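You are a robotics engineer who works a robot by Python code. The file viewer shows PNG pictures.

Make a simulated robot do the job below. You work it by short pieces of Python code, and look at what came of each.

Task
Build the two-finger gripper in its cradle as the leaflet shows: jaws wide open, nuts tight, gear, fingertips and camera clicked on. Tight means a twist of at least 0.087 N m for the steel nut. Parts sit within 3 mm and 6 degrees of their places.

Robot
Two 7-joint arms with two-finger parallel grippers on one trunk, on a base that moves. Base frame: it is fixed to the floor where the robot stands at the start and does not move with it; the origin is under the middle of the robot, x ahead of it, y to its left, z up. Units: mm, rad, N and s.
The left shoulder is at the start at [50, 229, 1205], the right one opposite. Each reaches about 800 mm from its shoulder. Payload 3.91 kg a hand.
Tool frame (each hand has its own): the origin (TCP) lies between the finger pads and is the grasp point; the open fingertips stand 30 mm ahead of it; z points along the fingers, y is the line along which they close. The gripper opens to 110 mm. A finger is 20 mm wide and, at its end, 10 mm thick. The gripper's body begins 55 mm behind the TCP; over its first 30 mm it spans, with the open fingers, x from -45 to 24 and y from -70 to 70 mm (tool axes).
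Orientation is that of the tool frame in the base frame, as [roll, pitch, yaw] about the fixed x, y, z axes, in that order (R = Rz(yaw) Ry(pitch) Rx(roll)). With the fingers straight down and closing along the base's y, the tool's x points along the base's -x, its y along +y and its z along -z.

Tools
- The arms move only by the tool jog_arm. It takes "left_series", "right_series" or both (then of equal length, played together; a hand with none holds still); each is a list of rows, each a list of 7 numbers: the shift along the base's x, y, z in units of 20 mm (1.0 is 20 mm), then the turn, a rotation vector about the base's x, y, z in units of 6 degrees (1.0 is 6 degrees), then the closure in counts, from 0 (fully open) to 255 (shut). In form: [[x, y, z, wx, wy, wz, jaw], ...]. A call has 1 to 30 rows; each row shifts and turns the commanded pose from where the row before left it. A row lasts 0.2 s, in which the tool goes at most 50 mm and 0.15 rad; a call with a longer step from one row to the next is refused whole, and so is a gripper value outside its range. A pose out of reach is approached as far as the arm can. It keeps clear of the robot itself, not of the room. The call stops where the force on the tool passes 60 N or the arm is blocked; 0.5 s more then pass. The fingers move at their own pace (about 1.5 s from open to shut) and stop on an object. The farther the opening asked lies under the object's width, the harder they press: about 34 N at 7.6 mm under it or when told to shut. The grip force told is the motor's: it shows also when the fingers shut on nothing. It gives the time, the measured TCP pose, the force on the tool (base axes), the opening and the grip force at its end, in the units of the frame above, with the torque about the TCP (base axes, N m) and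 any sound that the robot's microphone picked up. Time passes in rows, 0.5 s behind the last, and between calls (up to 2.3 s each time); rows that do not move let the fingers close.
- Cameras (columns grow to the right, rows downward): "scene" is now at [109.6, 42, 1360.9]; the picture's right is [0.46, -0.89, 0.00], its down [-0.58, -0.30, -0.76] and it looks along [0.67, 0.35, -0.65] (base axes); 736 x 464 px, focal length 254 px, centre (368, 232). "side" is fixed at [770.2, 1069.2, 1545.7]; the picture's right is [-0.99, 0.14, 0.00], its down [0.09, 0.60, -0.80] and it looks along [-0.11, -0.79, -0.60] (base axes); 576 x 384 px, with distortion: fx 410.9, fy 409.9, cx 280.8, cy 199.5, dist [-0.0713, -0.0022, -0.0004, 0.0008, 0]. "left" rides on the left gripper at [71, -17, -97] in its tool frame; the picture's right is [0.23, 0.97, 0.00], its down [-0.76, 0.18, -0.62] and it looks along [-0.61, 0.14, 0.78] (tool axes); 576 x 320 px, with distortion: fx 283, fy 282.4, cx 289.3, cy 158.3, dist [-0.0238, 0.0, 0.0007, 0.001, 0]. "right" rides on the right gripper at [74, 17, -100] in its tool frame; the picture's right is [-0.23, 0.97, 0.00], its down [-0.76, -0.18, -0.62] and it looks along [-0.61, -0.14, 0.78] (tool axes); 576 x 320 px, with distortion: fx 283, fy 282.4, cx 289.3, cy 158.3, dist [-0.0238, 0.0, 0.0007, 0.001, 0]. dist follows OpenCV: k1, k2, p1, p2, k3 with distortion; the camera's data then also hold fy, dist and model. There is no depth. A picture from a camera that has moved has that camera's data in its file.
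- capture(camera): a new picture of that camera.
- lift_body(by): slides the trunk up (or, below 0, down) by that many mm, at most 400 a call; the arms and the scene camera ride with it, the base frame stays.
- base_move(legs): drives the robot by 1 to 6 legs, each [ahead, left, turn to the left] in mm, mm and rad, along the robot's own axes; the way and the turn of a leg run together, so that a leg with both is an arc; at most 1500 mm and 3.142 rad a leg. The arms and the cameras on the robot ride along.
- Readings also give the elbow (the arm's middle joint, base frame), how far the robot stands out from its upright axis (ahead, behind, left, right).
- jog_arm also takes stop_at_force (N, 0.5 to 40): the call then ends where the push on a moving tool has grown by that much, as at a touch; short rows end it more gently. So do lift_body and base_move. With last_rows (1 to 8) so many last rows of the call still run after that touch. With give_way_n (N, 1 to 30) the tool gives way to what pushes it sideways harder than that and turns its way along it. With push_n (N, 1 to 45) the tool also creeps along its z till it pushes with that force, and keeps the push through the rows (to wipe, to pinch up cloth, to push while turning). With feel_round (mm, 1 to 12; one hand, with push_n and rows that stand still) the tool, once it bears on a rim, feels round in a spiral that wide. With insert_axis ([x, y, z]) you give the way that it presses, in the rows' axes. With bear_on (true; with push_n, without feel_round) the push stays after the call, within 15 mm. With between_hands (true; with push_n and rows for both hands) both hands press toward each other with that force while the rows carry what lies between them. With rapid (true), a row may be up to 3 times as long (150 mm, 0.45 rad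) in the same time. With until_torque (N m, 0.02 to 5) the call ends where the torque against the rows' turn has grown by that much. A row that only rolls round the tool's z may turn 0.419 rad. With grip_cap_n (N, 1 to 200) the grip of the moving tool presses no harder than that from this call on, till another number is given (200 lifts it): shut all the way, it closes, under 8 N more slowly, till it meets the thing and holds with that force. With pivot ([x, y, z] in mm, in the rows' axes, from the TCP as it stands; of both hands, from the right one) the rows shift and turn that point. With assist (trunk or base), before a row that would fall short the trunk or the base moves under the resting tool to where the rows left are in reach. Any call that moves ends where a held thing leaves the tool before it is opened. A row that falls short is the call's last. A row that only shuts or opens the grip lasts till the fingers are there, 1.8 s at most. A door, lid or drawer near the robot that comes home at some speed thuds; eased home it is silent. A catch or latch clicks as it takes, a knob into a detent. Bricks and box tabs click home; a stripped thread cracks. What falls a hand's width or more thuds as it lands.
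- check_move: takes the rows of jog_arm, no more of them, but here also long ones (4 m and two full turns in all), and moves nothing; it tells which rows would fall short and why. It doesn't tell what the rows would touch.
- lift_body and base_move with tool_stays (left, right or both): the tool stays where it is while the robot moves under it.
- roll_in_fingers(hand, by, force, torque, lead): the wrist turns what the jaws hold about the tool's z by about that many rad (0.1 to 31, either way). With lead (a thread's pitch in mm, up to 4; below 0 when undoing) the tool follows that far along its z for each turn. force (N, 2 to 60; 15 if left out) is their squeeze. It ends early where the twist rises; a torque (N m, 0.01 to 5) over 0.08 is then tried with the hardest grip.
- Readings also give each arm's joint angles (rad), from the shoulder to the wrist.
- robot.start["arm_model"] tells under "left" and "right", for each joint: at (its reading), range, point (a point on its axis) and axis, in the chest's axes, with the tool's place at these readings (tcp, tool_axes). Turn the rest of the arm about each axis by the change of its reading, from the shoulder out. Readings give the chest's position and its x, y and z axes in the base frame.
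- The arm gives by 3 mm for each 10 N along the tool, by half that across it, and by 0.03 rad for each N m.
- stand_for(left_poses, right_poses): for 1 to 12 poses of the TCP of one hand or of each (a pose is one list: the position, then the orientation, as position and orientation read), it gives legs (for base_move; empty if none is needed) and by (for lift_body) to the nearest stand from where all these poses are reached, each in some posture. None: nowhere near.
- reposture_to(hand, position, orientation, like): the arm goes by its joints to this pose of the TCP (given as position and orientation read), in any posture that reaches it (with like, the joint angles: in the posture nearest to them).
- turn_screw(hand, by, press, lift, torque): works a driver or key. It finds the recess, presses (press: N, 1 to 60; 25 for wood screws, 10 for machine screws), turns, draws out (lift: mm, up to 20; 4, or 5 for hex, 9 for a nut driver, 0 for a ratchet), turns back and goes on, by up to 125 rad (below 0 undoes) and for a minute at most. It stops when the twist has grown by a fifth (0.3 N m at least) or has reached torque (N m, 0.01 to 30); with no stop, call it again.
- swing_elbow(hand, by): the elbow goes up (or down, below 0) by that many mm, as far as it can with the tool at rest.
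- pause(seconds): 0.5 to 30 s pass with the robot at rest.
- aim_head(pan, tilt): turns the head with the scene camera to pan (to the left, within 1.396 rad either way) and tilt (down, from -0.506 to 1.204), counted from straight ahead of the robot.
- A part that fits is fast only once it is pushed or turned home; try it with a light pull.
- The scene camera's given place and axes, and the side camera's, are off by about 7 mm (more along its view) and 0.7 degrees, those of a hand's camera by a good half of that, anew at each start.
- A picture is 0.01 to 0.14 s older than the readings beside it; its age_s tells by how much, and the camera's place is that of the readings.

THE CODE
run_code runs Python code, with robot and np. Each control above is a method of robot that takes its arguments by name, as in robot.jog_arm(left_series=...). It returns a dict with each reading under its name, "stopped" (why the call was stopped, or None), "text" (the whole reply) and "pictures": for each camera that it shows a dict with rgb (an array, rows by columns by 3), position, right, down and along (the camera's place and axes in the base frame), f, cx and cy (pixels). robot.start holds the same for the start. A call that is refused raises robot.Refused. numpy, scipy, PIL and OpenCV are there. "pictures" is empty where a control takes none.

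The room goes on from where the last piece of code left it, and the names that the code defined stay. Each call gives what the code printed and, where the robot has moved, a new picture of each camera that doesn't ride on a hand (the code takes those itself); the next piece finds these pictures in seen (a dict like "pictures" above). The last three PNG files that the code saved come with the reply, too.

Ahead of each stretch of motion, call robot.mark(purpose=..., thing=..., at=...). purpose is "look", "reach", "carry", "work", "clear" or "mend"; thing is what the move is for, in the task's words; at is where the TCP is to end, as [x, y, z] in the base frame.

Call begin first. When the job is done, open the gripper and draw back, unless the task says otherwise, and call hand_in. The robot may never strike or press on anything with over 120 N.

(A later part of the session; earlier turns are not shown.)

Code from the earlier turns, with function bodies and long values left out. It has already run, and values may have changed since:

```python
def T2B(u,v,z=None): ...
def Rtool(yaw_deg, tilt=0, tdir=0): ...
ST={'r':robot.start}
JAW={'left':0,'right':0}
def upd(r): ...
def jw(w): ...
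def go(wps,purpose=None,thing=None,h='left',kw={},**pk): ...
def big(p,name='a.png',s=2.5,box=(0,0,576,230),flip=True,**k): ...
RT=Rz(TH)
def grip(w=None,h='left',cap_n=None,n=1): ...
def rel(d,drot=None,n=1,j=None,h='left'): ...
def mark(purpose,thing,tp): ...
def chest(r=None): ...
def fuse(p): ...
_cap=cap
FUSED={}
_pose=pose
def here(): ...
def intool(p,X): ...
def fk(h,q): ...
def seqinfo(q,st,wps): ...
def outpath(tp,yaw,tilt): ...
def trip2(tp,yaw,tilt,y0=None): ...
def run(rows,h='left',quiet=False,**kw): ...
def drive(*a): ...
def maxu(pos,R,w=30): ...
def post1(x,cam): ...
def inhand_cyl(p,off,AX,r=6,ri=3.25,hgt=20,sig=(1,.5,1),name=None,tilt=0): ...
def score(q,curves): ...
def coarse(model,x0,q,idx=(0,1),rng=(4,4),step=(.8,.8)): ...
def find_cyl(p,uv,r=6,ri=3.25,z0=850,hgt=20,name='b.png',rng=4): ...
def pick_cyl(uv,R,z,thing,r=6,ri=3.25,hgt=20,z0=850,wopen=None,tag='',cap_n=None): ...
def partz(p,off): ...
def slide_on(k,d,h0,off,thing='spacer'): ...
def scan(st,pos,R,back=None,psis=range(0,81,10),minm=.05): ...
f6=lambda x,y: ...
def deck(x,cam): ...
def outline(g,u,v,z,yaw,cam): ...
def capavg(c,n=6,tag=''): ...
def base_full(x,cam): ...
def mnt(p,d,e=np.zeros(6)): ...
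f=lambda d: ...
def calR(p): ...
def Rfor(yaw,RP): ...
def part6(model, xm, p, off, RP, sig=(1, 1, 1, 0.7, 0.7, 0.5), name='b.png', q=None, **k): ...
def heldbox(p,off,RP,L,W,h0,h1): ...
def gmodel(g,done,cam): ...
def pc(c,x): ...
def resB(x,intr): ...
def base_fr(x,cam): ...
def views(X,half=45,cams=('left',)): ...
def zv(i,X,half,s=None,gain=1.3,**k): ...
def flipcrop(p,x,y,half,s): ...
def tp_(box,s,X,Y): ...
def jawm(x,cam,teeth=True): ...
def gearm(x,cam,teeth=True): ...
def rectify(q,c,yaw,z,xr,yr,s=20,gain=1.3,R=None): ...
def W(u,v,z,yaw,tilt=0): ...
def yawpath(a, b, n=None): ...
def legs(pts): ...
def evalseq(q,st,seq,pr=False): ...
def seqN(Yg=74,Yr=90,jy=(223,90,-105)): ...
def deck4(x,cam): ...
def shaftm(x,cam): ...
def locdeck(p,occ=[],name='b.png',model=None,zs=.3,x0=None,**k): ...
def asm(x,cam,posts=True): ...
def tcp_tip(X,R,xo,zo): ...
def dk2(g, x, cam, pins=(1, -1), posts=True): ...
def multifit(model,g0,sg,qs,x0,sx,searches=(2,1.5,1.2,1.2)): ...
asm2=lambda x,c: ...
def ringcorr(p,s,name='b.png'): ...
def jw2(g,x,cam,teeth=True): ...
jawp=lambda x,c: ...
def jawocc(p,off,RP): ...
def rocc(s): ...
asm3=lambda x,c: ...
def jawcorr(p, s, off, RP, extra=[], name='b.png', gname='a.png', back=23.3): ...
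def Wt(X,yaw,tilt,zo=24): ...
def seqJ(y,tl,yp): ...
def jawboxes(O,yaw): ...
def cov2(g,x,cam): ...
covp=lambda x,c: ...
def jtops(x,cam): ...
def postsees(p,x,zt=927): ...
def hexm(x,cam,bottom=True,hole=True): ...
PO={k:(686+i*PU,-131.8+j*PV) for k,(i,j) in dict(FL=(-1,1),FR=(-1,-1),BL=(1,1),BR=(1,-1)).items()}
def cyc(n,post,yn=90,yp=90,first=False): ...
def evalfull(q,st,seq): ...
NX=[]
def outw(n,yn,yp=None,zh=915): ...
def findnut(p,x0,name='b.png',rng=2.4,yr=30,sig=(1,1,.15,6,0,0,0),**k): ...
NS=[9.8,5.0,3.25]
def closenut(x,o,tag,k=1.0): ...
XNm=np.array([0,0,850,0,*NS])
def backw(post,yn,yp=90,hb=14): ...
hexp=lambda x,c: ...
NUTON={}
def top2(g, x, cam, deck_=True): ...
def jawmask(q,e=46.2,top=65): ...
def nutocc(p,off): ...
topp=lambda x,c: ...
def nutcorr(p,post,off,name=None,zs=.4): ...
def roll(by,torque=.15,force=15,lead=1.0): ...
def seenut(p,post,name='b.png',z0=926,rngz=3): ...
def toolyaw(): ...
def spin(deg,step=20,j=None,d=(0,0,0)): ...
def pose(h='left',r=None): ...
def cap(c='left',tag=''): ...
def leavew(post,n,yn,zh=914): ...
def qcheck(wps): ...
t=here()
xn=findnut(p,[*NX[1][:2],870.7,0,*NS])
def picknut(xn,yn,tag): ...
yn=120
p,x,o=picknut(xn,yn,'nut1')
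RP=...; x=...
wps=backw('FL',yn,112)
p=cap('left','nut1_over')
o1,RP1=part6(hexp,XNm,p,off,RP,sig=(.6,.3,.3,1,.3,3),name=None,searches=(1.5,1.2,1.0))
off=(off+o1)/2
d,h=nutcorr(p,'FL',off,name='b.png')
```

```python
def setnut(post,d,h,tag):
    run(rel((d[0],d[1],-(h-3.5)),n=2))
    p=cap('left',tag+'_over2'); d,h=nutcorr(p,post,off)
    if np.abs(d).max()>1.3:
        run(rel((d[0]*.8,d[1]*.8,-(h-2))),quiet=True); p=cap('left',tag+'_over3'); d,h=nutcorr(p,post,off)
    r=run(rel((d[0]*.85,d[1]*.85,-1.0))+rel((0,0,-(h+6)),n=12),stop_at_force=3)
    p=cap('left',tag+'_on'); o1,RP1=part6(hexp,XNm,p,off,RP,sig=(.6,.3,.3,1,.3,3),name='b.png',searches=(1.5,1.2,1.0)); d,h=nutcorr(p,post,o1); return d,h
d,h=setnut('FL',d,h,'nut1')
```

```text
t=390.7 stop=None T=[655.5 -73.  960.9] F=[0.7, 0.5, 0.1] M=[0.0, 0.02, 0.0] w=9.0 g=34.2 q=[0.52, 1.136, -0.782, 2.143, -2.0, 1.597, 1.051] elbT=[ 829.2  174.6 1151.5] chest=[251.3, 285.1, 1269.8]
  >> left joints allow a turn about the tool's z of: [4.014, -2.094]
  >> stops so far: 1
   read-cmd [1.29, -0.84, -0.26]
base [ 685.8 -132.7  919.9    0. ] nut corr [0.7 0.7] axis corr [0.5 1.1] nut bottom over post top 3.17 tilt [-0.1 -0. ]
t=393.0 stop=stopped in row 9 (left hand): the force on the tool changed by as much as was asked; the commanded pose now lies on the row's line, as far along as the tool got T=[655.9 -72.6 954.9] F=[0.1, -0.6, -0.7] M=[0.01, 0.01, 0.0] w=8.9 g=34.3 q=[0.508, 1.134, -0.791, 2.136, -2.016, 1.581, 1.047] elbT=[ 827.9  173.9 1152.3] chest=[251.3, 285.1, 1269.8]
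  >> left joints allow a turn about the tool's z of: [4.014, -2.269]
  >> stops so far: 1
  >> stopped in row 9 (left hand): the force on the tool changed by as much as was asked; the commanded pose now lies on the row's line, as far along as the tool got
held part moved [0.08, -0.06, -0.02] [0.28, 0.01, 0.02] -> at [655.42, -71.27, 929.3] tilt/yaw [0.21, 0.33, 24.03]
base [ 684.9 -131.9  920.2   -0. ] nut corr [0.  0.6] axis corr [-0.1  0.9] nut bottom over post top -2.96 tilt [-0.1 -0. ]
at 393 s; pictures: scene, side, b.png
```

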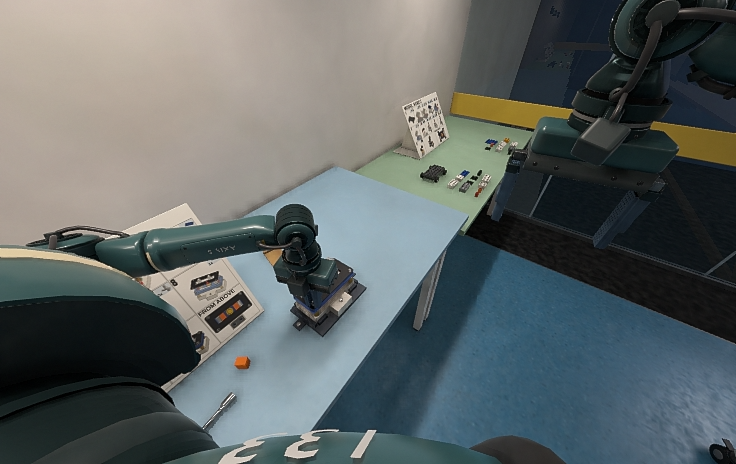

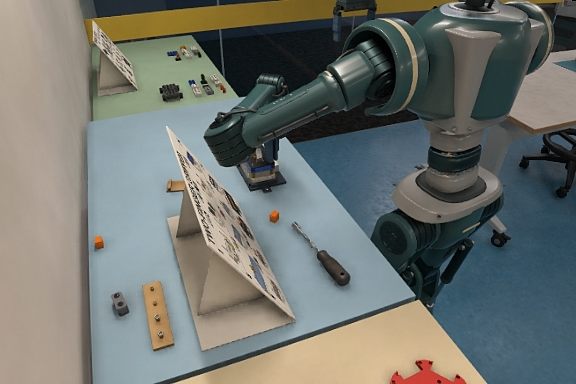

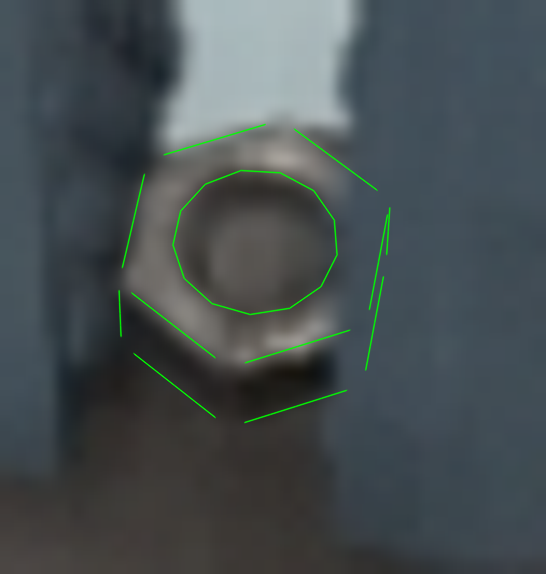

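```python
t=here(); mark('work','nut',(t[0],t[1],t[2]-4))
r=roll(31,torque=.15,force=25)
p=cap('left','nut1_r1'); x,xb=seenut(p,'FL',z0=926); JAW['left']=jw(r['left_gripper_width'])
```

```text
t=458.1 stop=None T=[656.  -72.  952.6] F=[0.0, -0.1, -1.0] M=[-0.01, -0.01, -0.01] w=17.2 g=0.1 q=[0.702, 1.187, -1.03, 2.128, -1.963, 1.494, -2.594] elbT=[ 835.5  166.2 1173.3] chest=[251.3, 285.1, 1269.8]
  >> stops so far: 1
  >> fingers rolled: 22.515
  >> strokes: 8
   yaw -99.0
base [ 686.  -132.6  920.2    0. ] nut [656.4 -71.4 925.8  -6.2] top over cover 5.53 in tool [ 0.4 -0.  26.8] post in tool [ 0.5  0.  26.8]
 (263, 87, 311, 135) 14
 (263, 87, 311, 135) 14
at 458 s; pictures: scene, side, b.png
```

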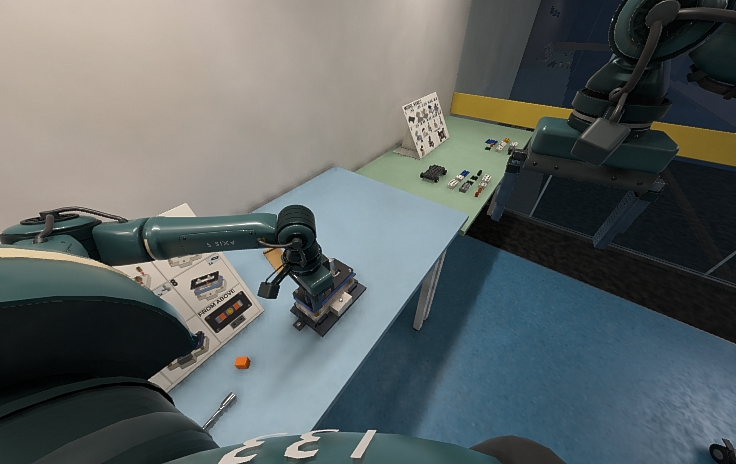

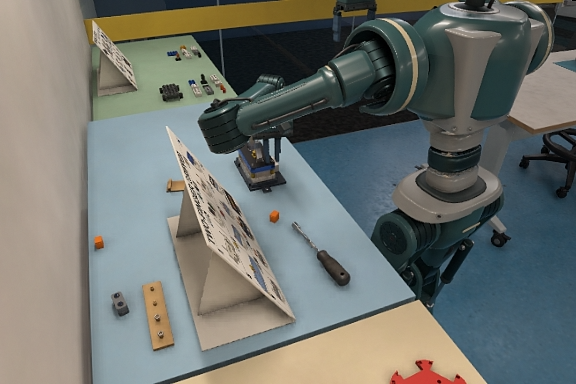

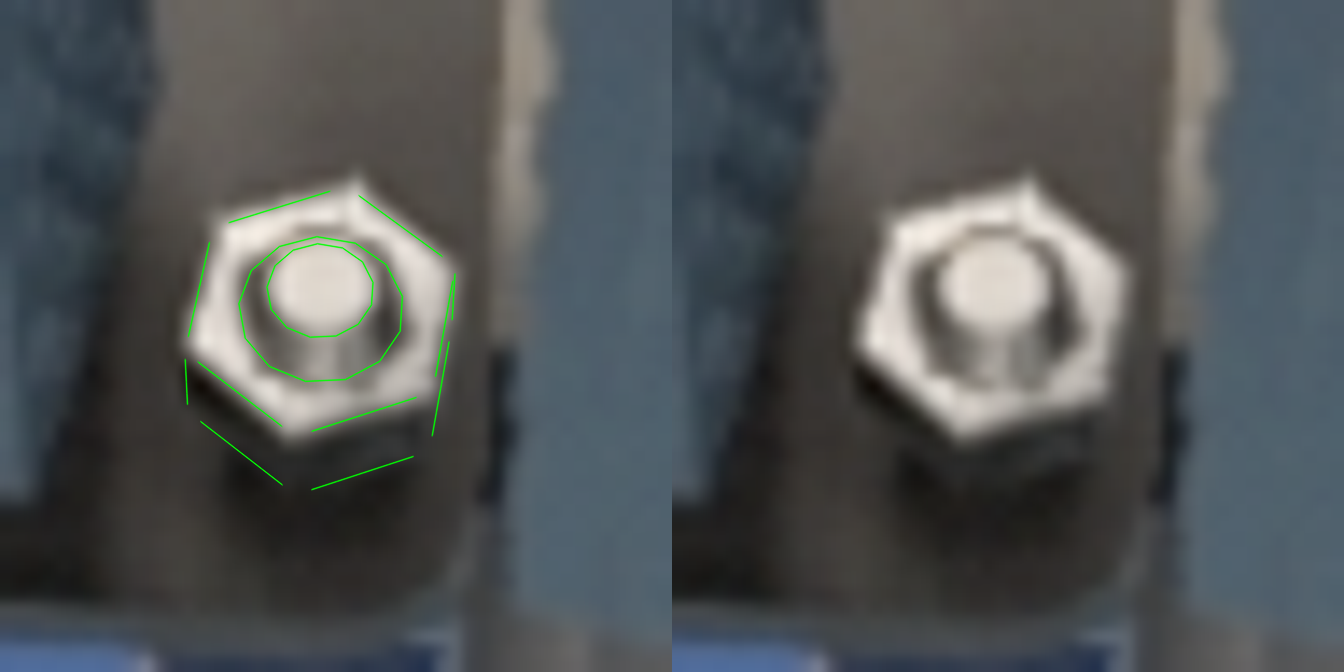

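```python
import inspect
print(here())
```

```text
[656.4 -72.1 952.6]
at 458 s; pictures: none, as the robot has not moved
```

```python
mark('work','nut',here())
r=roll(10,torque=.15,force=25)
JAW['left']=jw(r['left_gripper_width'])
print(r['text'])
p=cap('left','nut1_rolled2'); x,xb=seenut(p,'FL',z0=925)
```

```text
t=500.0 stop=the arm has no room for the strokes T=[655.8 -70.5 954.3] F=[0.2, -0.8, 0.4] M=[-0.03, 0.02, -0.09] w=9.7 g=21.0 q=[1.991, 1.04, -2.552, 2.14, -1.737, 0.955, -3.021] elbT=[ 827.8   98.3 1321.5] chest=[250.4, 285.7, 1269.0]
  >> stops so far: 1
  >> fingers rolled: 4.189
  >> strokes: 7
  >> stopped: the arm has no room for the strokes
   yaw -133.7
time: 500.0
left_position: [655.0, 77.7, 954.3]
left_orientation: [3.136, -0.008, 1.033]
left_contact_force: [0.2, -0.8, 0.4]
left_torque: [-0.03, 0.02, -0.09]
left_gripper_width: 9.7
left_gripper_force: 21.0
left_joint angles: [1.991, 1.04, -2.552, 2.14, -1.737, 0.955, -3.021]
left_elbow: [785.0, 280.6, 1321.5]
right_position: [377.2, -156.5, 1222.3]
right_orientation: [-3.142, 0.001, 1.96]
right_contact_force: [0.8, 0.3, -0.3]
right_torque: [0.01, 0.0, -0.03]
right_gripper_width: 110.0
right_gripper_force: 0.1
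right_joint angles: [1.848, 0.358, -1.489, 1.536, -1.312, 1.756, -1.929]
right_elbow: [85.2, -146.8, 1353.6]
trunk travel left (down, up): [-489.0, 14.0]
robot x, y, heading: [249.3, 285.5, -1.177]
stands out: [502.0, 295.0, 564.0, 380.0]
chest position: [250.4, 285.7, 1269.0]
chest axes: [[0.3809, -0.9246, 0.0], [0.9246, 0.3809, 0.0], [0.0, 0.0, 1.0]]
head pan, tilt: [0.482, 0.714]
stops so far: 1
fingers rolled: 4.189
strokes: 7
stopped: the arm has no room for the strokes
base [ 686.  -131.   920.2    0.3] nut [656.2 -69.9 924.8   8.1] top over cover 4.56 in tool [-0.1 -0.  28.8] post in tool [-0.1 -0.  28.8]
 (263, 87, 311, 135) 14
 (263, 87, 311, 135) 14
at 500 s; pictures: scene, side, b.png
```

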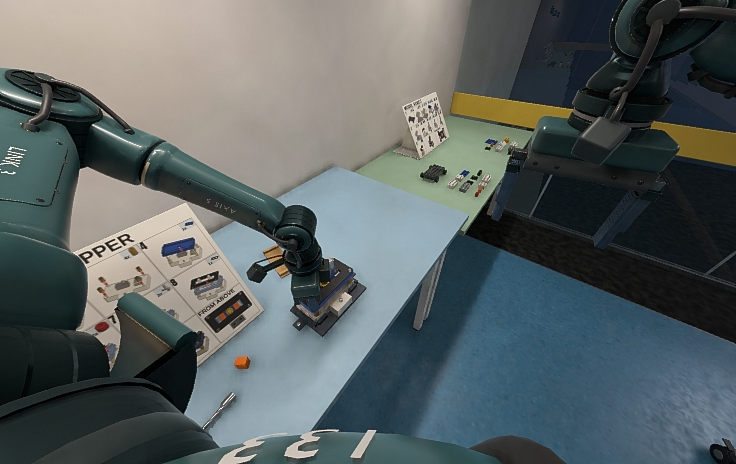

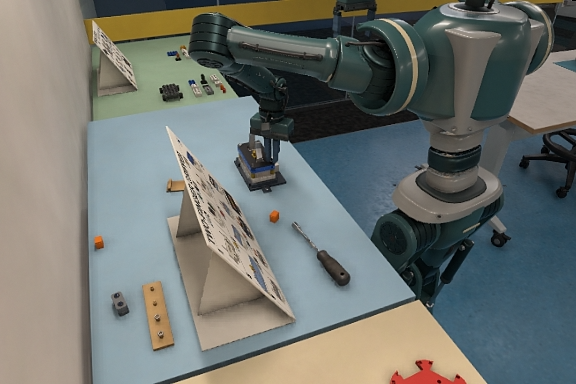

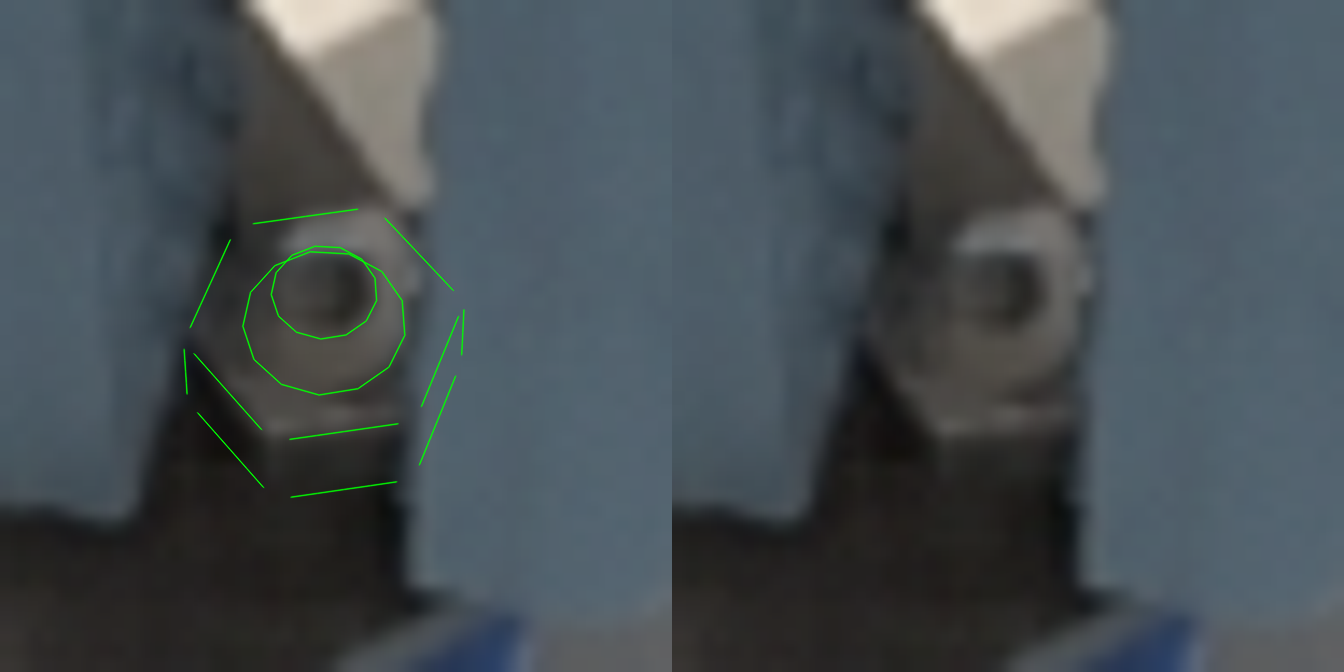

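```python
mark('work','nut',here()+[0,0,-2.4])
grip(18)
y0=toolyaw(); print(y0)
r=run(spin(42-y0,20,d=(0,0,-2.2)))
p=cap('left','nut1_back'); x,xb=seenut(p,'FL',z0=925); print(toolyaw())
```

```text
t=500.5 stop=None T=[655.8 -70.5 954.3] F=[-0.2, -0.1, -0.4] M=[0.03, 0.01, -0.02] w=17.7 g=0.0 q=[1.991, 1.04, -2.552, 2.14, -1.737, 0.955, -3.023] elbT=[ 827.8   98.3 1321.5] chest=[250.4, 285.7, 1269.0]
  >> left joints allow a turn about the tool's z of: [0.0, -6.109]
  >> stops so far: 1
   read-cmd [0.0, 0.0, 0.0]
-133.73686503908863
t=502.7 stop=None T=[654.2 -71.1 951. ] F=[0.3, -0.1, 0.6] M=[-0.03, 0.0, 0.0] w=17.7 g=0.2 q=[1.564, 1.199, -2.025, 2.133, -1.833, 1.196, -0.016] elbT=[ 841.2  127.5 1260.1] chest=[250.4, 285.8, 1268.6]
  >> left joints allow a turn about the tool's z of: [2.967, -2.967]
  >> stops so far: 1
   read-cmd [-1.76, -1.12, -0.42]
base [ 684.8 -131.1  920.2    0.1] nut [655.1 -70.8 925.    4.6] top over cover 4.82 in tool [ 0.2 -0.3 26.2] post in tool [-0.4  0.3 26.2]
 (263, 90, 311, 138) 14
 (263, 90, 311, 138) 14
42.09505022754679
at 503 s; pictures: scene, side, b.png
```

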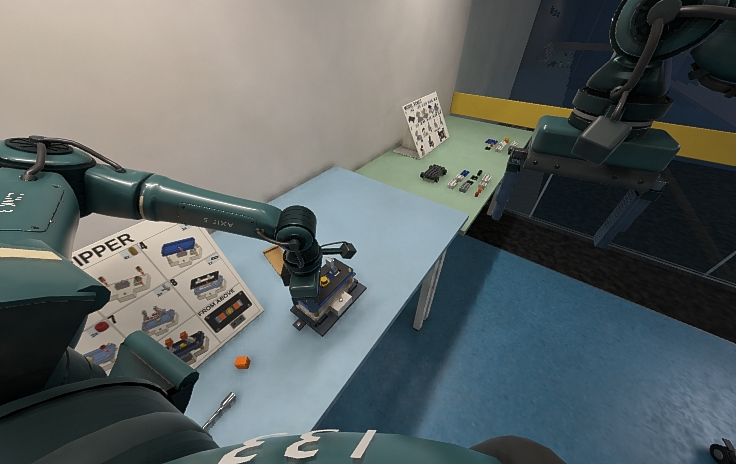

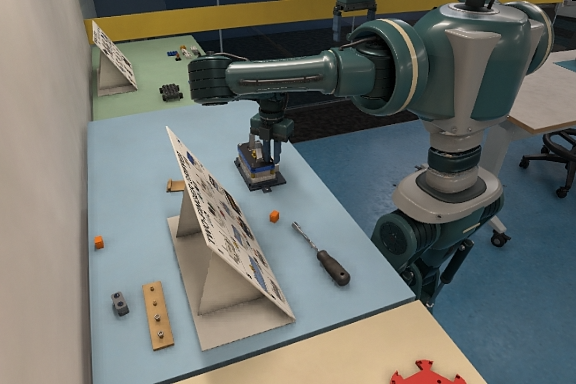

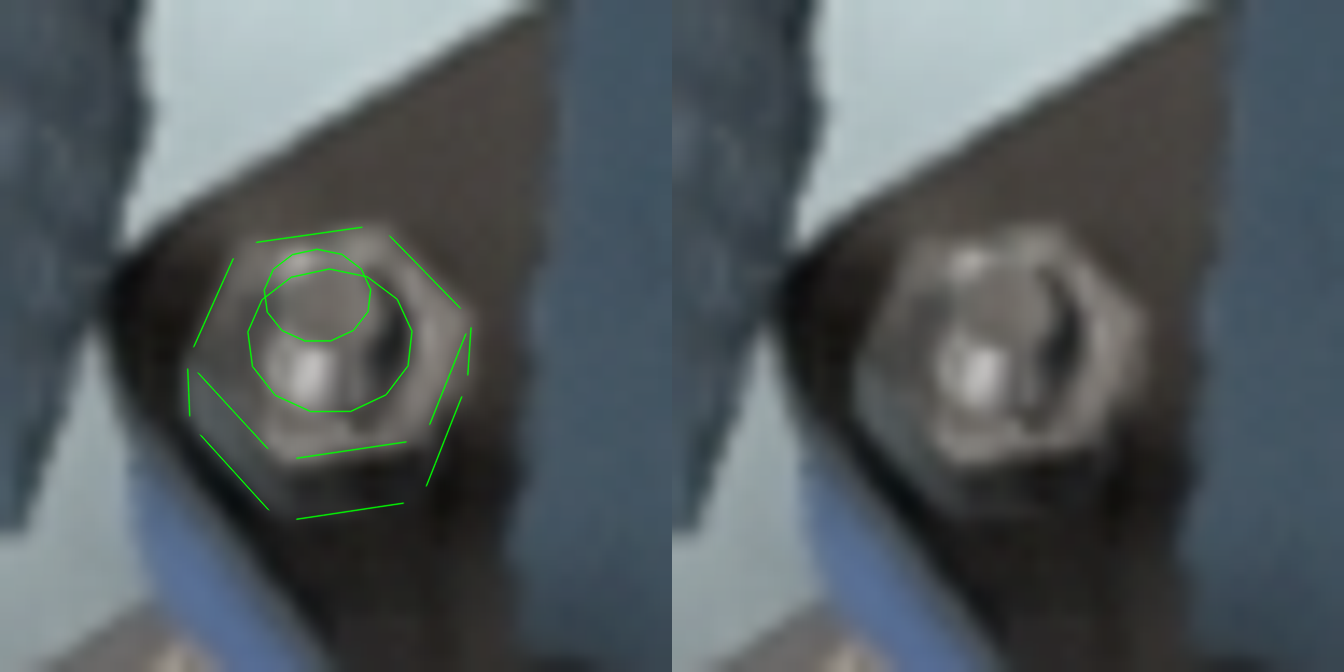

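```python
r=run(spin(-5,20,j=255.),grip_cap_n=200)
r=grip(cap_n=200)
y1=toolyaw()
r=run(spin(-140,5),until_torque=.15); print(y1,toolyaw(),r['text'][-200:])
```

```text
t=503.4 stop=None T=[654.2 -71.1 950.9] F=[0.1, 0.5, -0.1] M=[-0.01, 0.02, -0.1] w=9.4 g=34.3 q=[1.564, 1.201, -2.026, 2.136, -1.84, 1.196, -0.101] elbT=[ 841.2  127.5 1260.1] chest=[250.4, 285.8, 1268.6]
  >> left joints allow a turn about the tool's z of: [2.967, -3.142]
  >> stops so far: 1
   read-cmd [-1.76, -1.12, -0.52]
t=503.7 stop=None T=[654.2 -71.1 950.9] F=[0.6, 1.1, 0.5] M=[-0.03, -0.03, -0.07] w=9.4 g=34.2 q=[1.564, 1.201, -2.026, 2.136, -1.84, 1.194, -0.101] elbT=[ 841.2  127.5 1260.1] chest=[250.5, 285.7, 1268.6]
  >> left joints allow a turn about the tool's z of: [2.967, -3.142]
  >> stops so far: 1
   read-cmd [-1.76, -1.12, -0.52]
t=504.7 stop=stopped in row 3 (left hand): the torque grew by the amount asked; the commanded pose is now the measured one T=[654.  -71.2 950.9] F=[-0.2, 0.1, -1.1] M=[-0.05, 0.0, -0.05] w=8.6 g=33.9 q=[1.559, 1.201, -2.021, 2.136, -1.84, 1.196, -0.206] elbT=[ 842.6  134.3 1257.3] chest=[250.4, 285.7, 1268.6]
  >> left joints allow a turn about the tool's z of: [2.793, -3.142]
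  >> stops so far: 1
  >> stopped in row 3 (left hand): the torque grew by the amount asked; the commanded pose is now the measured one
36.80939738725082 30.96522787691642 0], [0.9246, 0.3809, 0.0], [0.0, 0.0, 1.0]]
head pan, tilt: [0.482, 0.714]
stops so far: 1
stopped in row 3 (left hand): the torque grew by the amount asked; the commanded pose is now the measured one
at 505 s; pictures: scene, side
```

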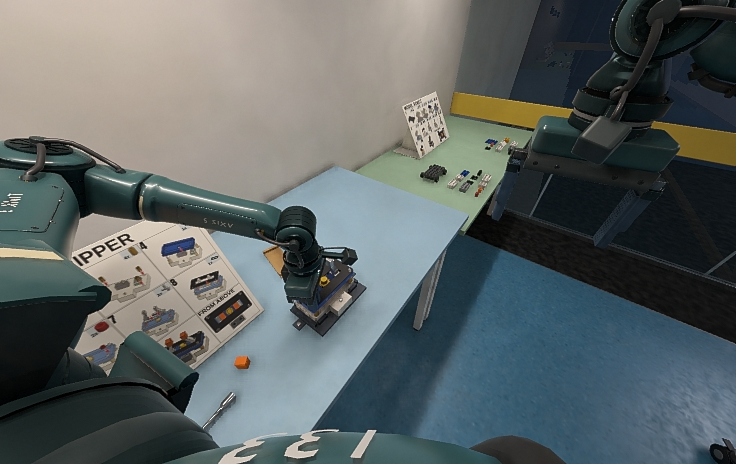

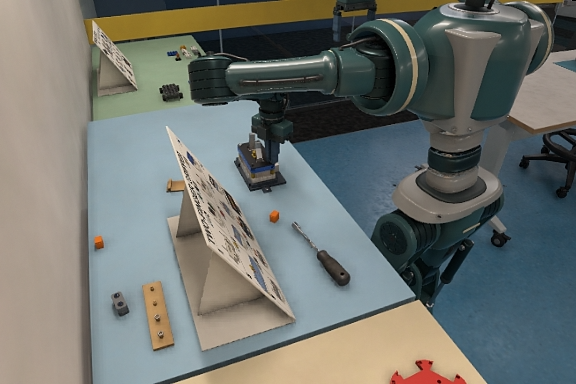

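```python
y1=toolyaw()
r=run(spin(-24,2),until_torque=.24); print(y1,toolyaw())
```

```text
t=509.3 stop=None T=[654.2 -71.2 950.9] F=[2.1, -1.6, -0.1] M=[0.08, -0.02, 0.1] w=10.1 g=34.6 q=[1.559, 1.204, -2.021, 2.14, -1.845, 1.194, -0.614] elbT=[ 842.6  134.3 1257.3] chest=[250.6, 285.5, 1268.6]
  >> left joints allow a turn about the tool's z of: [2.443, -3.665]
  >> stops so far: 1
   read-cmd [0.22, 0.05, 0.0]
30.96522787691642 7.473958276552645
at 509 s; pictures: scene, side
```

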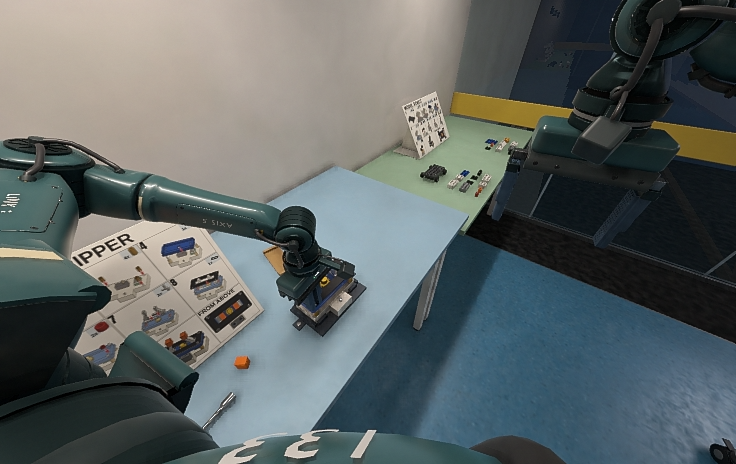

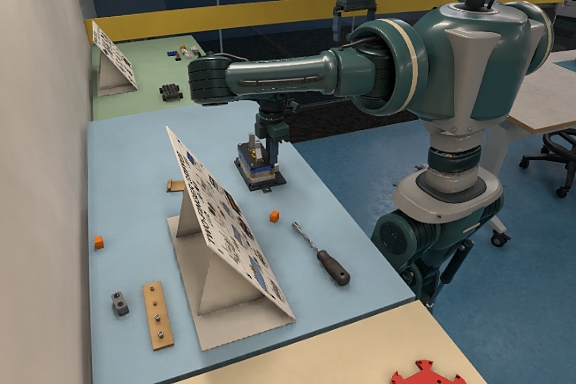

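```python
p=cap('left','nut1_t1'); x,xb=seenut(p,'FL',z0=925); print(toolyaw())
print(ST['r']['left_torque'],ST['r']['left_contact_force'])
```

```text
base [ 684.8 -130.9  920.2   -0.1] nut [655.4 -69.7 925.8 -10. ] top over cover 5.58 in tool [-0.7  0.8 25.6] post in tool [-0.7  0.9 25.6]
 (264, 90, 312, 138) 14
 (264, 90, 312, 138) 14
7.439928905995883
[0.08, -0.02, 0.1] [2.1, -1.6, -0.1]
at 509 s; pictures: b.png
```

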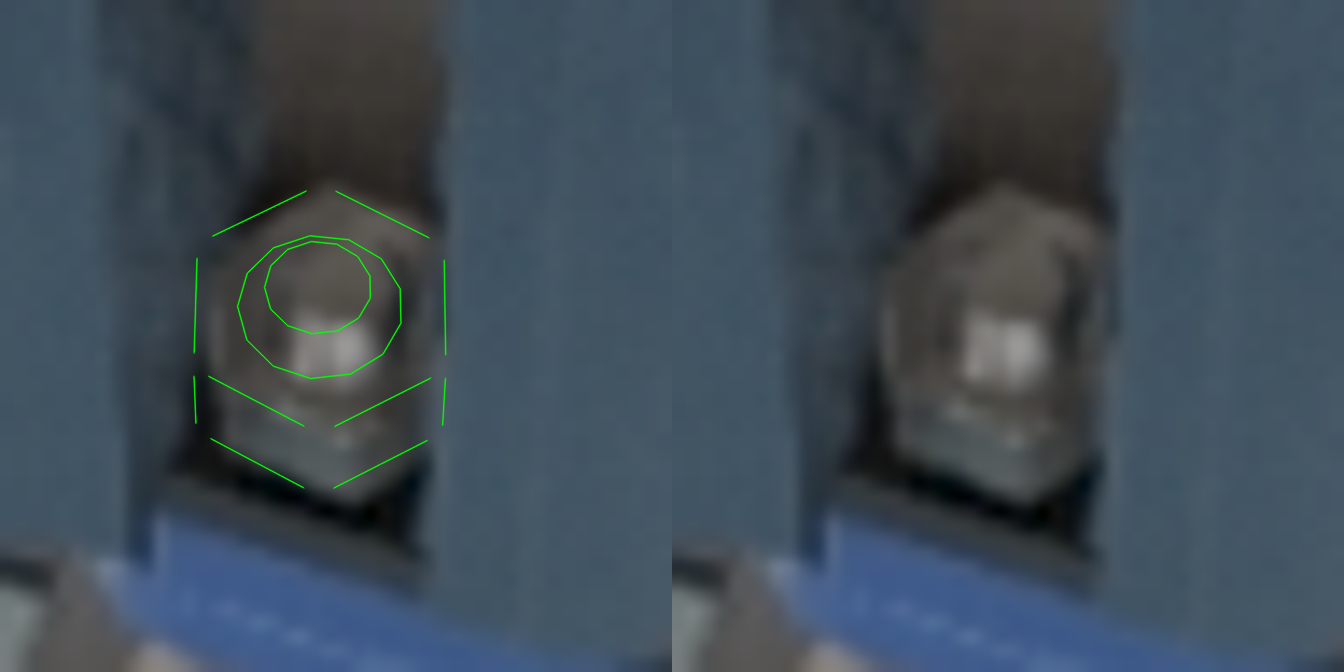

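```python
y1=toolyaw()
r=run(spin(-12,4),until_torque=.08); print(y1,toolyaw())
p=cap('left','nut1_t2'); x,xb=seenut(p,'FL',z0=925)
```

```text
t=510.2 stop=None T=[654.  -70.9 950.9] F=[-0.5, -0.9, 0.9] M=[0.0, 0.0, 0.07] w=10.3 g=33.9 q=[1.56, 1.203, -2.023, 2.14, -1.843, 1.192, -0.831] elbT=[ 842.6  134.3 1257.3] chest=[250.4, 285.7, 1268.6]
  >> left joints allow a turn about the tool's z of: [2.094, -3.84]
  >> stops so far: 1
   read-cmd [-0.03, 0.31, 0.0]
7.439928905995883 -4.959225877786219
base [ 685.  -131.3  920.2   -0. ] nut [655.5 -70.2 926.1   6.6] top over cover 5.88 in tool [-0.9  0.5 25.6] post in tool [-0.9  0.6 25.6]
 (264, 90, 312, 138) 14
 (264, 90, 312, 138) 14
at 510 s; pictures: scene, side, b.png
```

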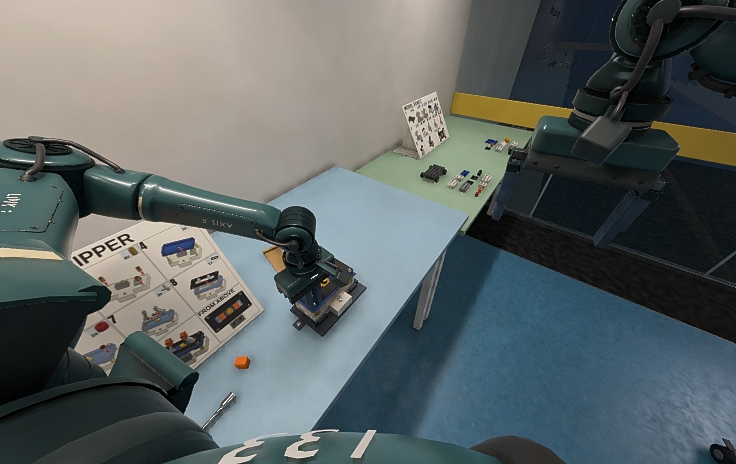

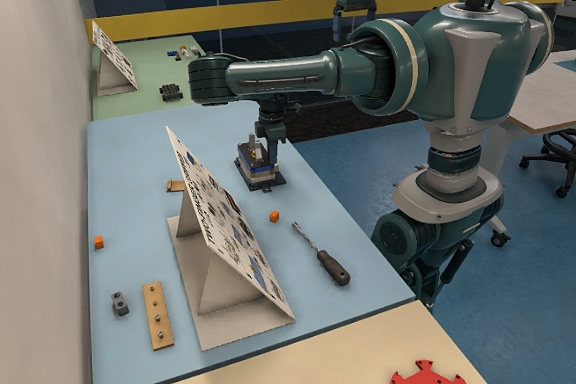

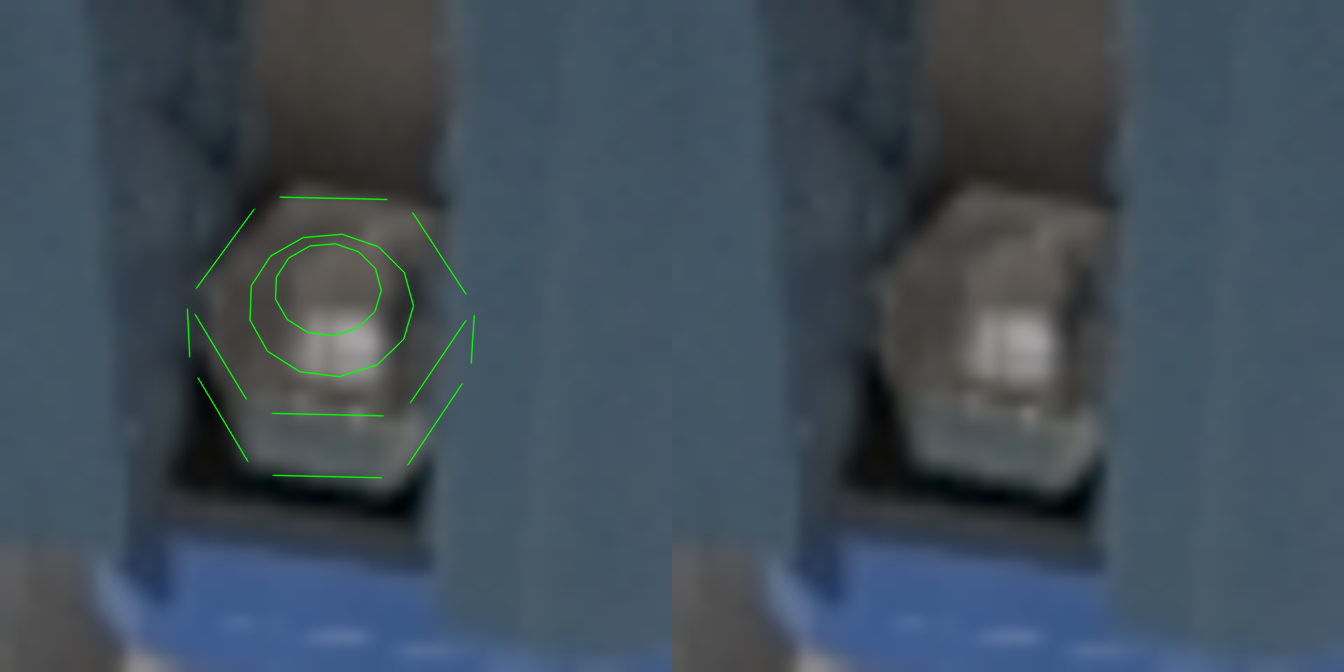

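```python
grip(16)
r=run(spin(-28-toolyaw(),12))
p=cap('left','nut1_t3'); x,xb=seenut(p,'FL',z0=925,rngz=1); print(toolyaw())
```

```text
t=510.7 stop=None T=[653.9 -70.9 950.8] F=[-0.4, 0.3, 0.6] M=[-0.03, 0.0, 0.05] w=16.1 g=0.0 q=[1.56, 1.203, -2.023, 2.14, -1.843, 1.194, -0.831] elbT=[ 842.6  134.3 1257.3] chest=[250.4, 285.7, 1268.6]
  >> left joints allow a turn about the tool's z of: [2.094, -3.84]
  >> stops so far: 1
   read-cmd [-0.13, 0.34, -0.1]
t=511.7 stop=None T=[654.2 -70.6 951.4] F=[-0.4, -0.4, -1.1] M=[-0.01, -0.03, -0.04] w=16.1 g=0.1 q=[1.628, 1.189, -2.094, 2.145, -1.831, 1.18, -1.223] elbT=[ 840.7  125.1 1264.2] chest=[251.5, 285.7, 1265.9]
  >> left joints allow a turn about the tool's z of: [1.745, -4.189]
  >> stops so far: 1
   read-cmd [0.23, 0.56, 0.5]
base [ 685.6 -131.1  920.2   -0.1] nut [656.2 -70.4 926.1  -3.4] top over cover 5.91 in tool [-0.7  0.4 25.4] post in tool [-0.5  1.  25.4]
 (264, 90, 312, 138) 14
 (264, 90, 312, 138) 14
-28.174010654382077
at 512 s; pictures: scene, side, b.png
```

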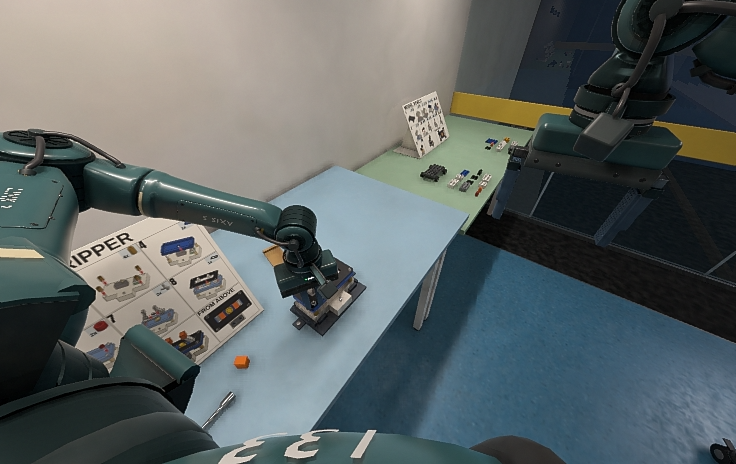

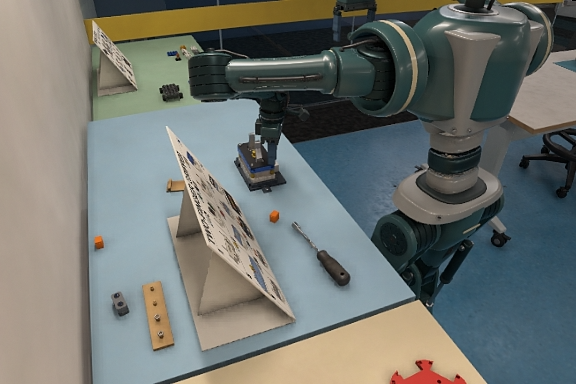

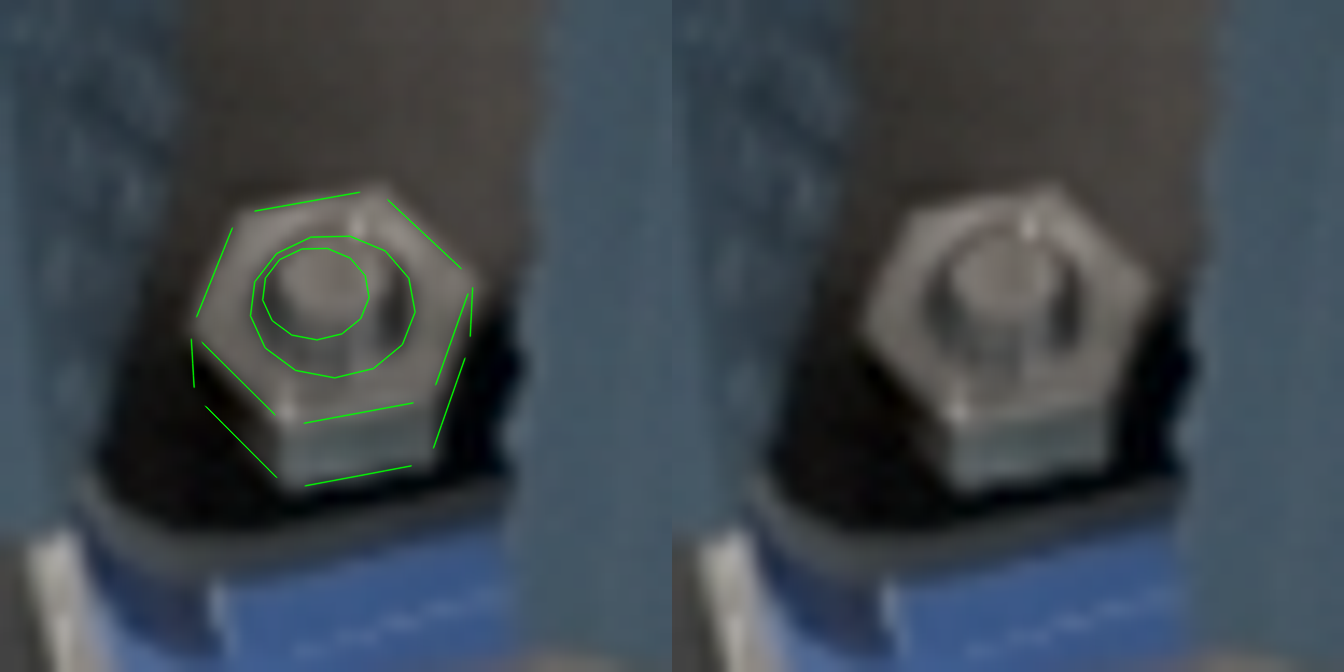

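```python
r=run(spin(-6,20,j=jw(13),d=RT.T@pose()[1]@np.array([-.4,.5,.3])),quiet=True)
r=grip(cap_n=200)
y1=toolyaw()
r=run(spin(-9,3)+rel((0,0,0),n=5),until_torque=.2); print(y1,toolyaw()); print(r['text'][:420])
```

```text
t=513.0 stop=None T=[657.3 -71.5 950.2] F=[0.4, 0.8, 0.3] M=[0.09, 0.01, -0.02] w=9.2 g=34.3 q=[1.628, 1.19, -2.094, 2.135, -1.82, 1.176, -1.339] elbT=[ 842.4  129.4 1263.6] chest=[251.5, 285.7, 1265.9]
  >> left joints allow a turn about the tool's z of: [1.571, -4.363]
  >> stops so far: 1
   read-cmd [2.74, -0.5, -0.41]
t=514.1 stop=stopped in row 3 (left hand): the torque grew by the amount asked; the commanded pose is now the measured one T=[657.  -71.3 950.2] F=[0.6, 0.2, -0.7] M=[0.03, -0.06, 0.05] w=9.1 g=33.3 q=[1.625, 1.19, -2.093, 2.136, -1.824, 1.178, -1.415] elbT=[ 842.7  125.1 1265.8] chest=[251.5, 285.7, 1265.9]
  >> left joints allow a turn about the tool's z of: [1.571, -4.363]
  >> stops so far: 1
  >> stopped in row 3 (left hand): the torque grew by the amount asked; the commanded pose is now the measured one
-33.96150763070965 -38.71705733029549
time: 514.1
left_position: [656.3, 77.2, 950.2]
left_orientation: [3.131, 0.004, 2.691]
left_contact_force: [0.6, 0.2, -0.7]
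left_torque: [0.03, -0.06, 0.05]
left_gripper_width: 9.1
left_gripper_force: 33.3
left_joint angles: [1.625, 1.19, -2.093, 2.136, -1.824, 1.178, -1.415]
left_elbow: [793.5, 310.1, 1265.8]
right_position: [377.2, -156.4, 1222.4]
right_orientation: [-3.142, 0.001, 1.96]
right_contact_force: [-0.3
at 514 s; pictures: scene, side
```

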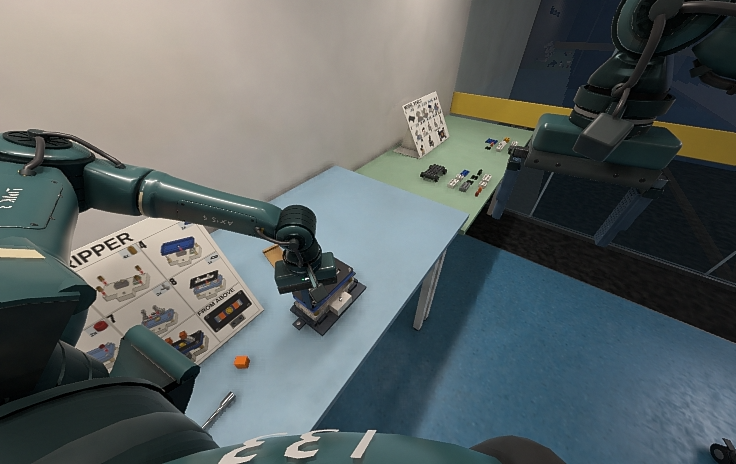

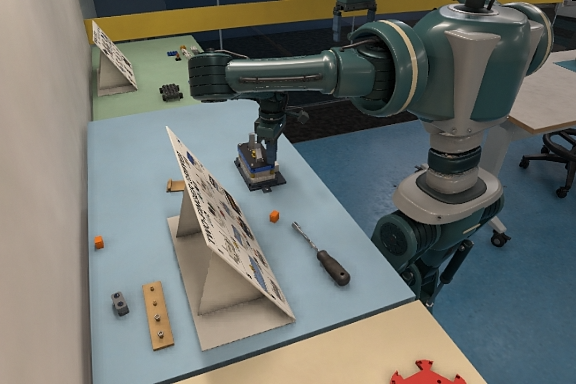

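```python
r=run(spin(-5,2.5)+rel((0,0,0),n=6))
print(r['text'][:330])
for k in range(3):
    r=upd(robot.pause(seconds=0.5)); print(r['left_torque'],r['left_contact_force'],r['left_gripper_width'])
print([l for l in r['text'].split('\n') if 'mean' in l or 'torque' in l])
```

```text
t=515.7 stop=None T=[657.2 -71.2 950.2] F=[0.3, 0.5, -0.8] M=[-0.05, 0.03, 0.09] w=9.7 g=33.5 q=[1.627, 1.192, -2.093, 2.138, -1.826, 1.176, -1.497] elbT=[ 843.7  126.2 1265.2] chest=[251.5, 285.7, 1265.9]
  >> left joints allow a turn about the tool's z of: [1.571, -4.538]
  >> stops so far: 1
   read-cmd [0.22, 0.05, 0.0]
time: 515.7
left_position: [656.5, 77.3, 950.2]
left_orientation: [3.131, 0.004, 2.611]
left_contact_force: [0.3, 0.5, -0.8]
left_mean force: [0.21, 0.05, -0.13]
left_torque: [-0.05, 0.03, 0.09]
left_gripper_width: 9.7
left_gripper_force: 33.5
left_joint angles: [1.627, 1.192, -2.093, 2.138, -1.826, 1.176, -1.497]
left_elbow: [7
[-0.04, 0.02, 0.08] [0.7, 0.1, -0.3] 9.7
[0.03, -0.07, 0.1] [0.3, -0.2, -0.2] 9.7
[-0.01, -0.04, 0.06] [0.9, 0.1, -1.2] 9.7
['left_mean force: [-0.12, -0.13, -0.01]', 'left_torque: [-0.01, -0.04, 0.06]', 'right_mean force: [-0.37, 0.11, -0.18]', 'right_torque: [-0.01, -0.01, 0.0]']
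at 517 s; pictures: scene, side
```

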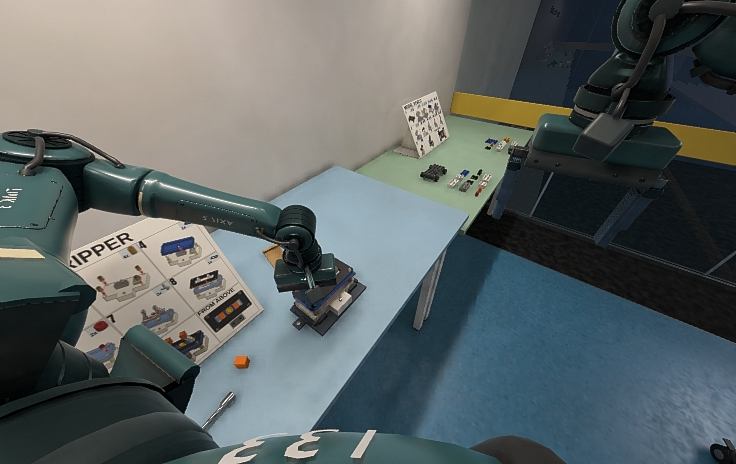

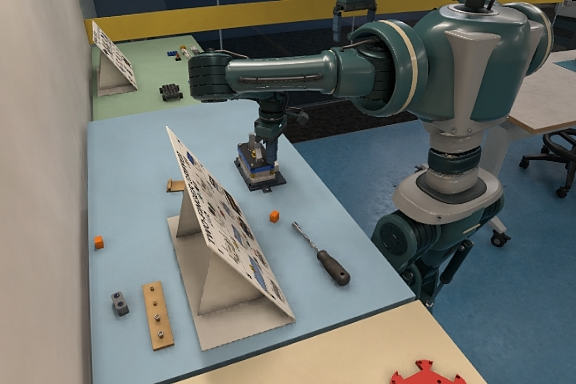

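```python
NUTON['FL']=1
p=cap('left','nut1_done'); x,xb=seenut(p,'FL',z0=925,rngz=.5)
wps=leavew('FL',2,120); q1=qcheck(wps); print(NX)
```

```text
base [ 685.8 -131.4  920.2   -0. ] nut [656.4 -70.  925.6  -2.6] top over cover 5.41 in tool [ 0.4 -0.4 24.7] post in tool [ 0.4 -0.4 24.7]
 (262, 89, 310, 137) 14
 (262, 89, 310, 137) 14
m(0.29, 4) e0 psi67 fore16 up119 oth39 dq0.14 [1.7, 2.1, -2.2] [ 1.7  2.1 -2.2  1.2 -1.4  1.1 -0.6]
[array([1040.3,  231.6,  870.8,  -31.6,    9.9,    5. ,    3.2]), array([1039.7,  273.2,  870.8,    0.4,    9.9,    5. ,    3.2]), array([1039.2,  314.9,  870.8,    7.3,    9.9,    5. ,    3.2]), array([1039.2,  356.7,  870.8,    0.7,    9.9,    5. ,    3.2])]
at 517 s; pictures: b.png
```

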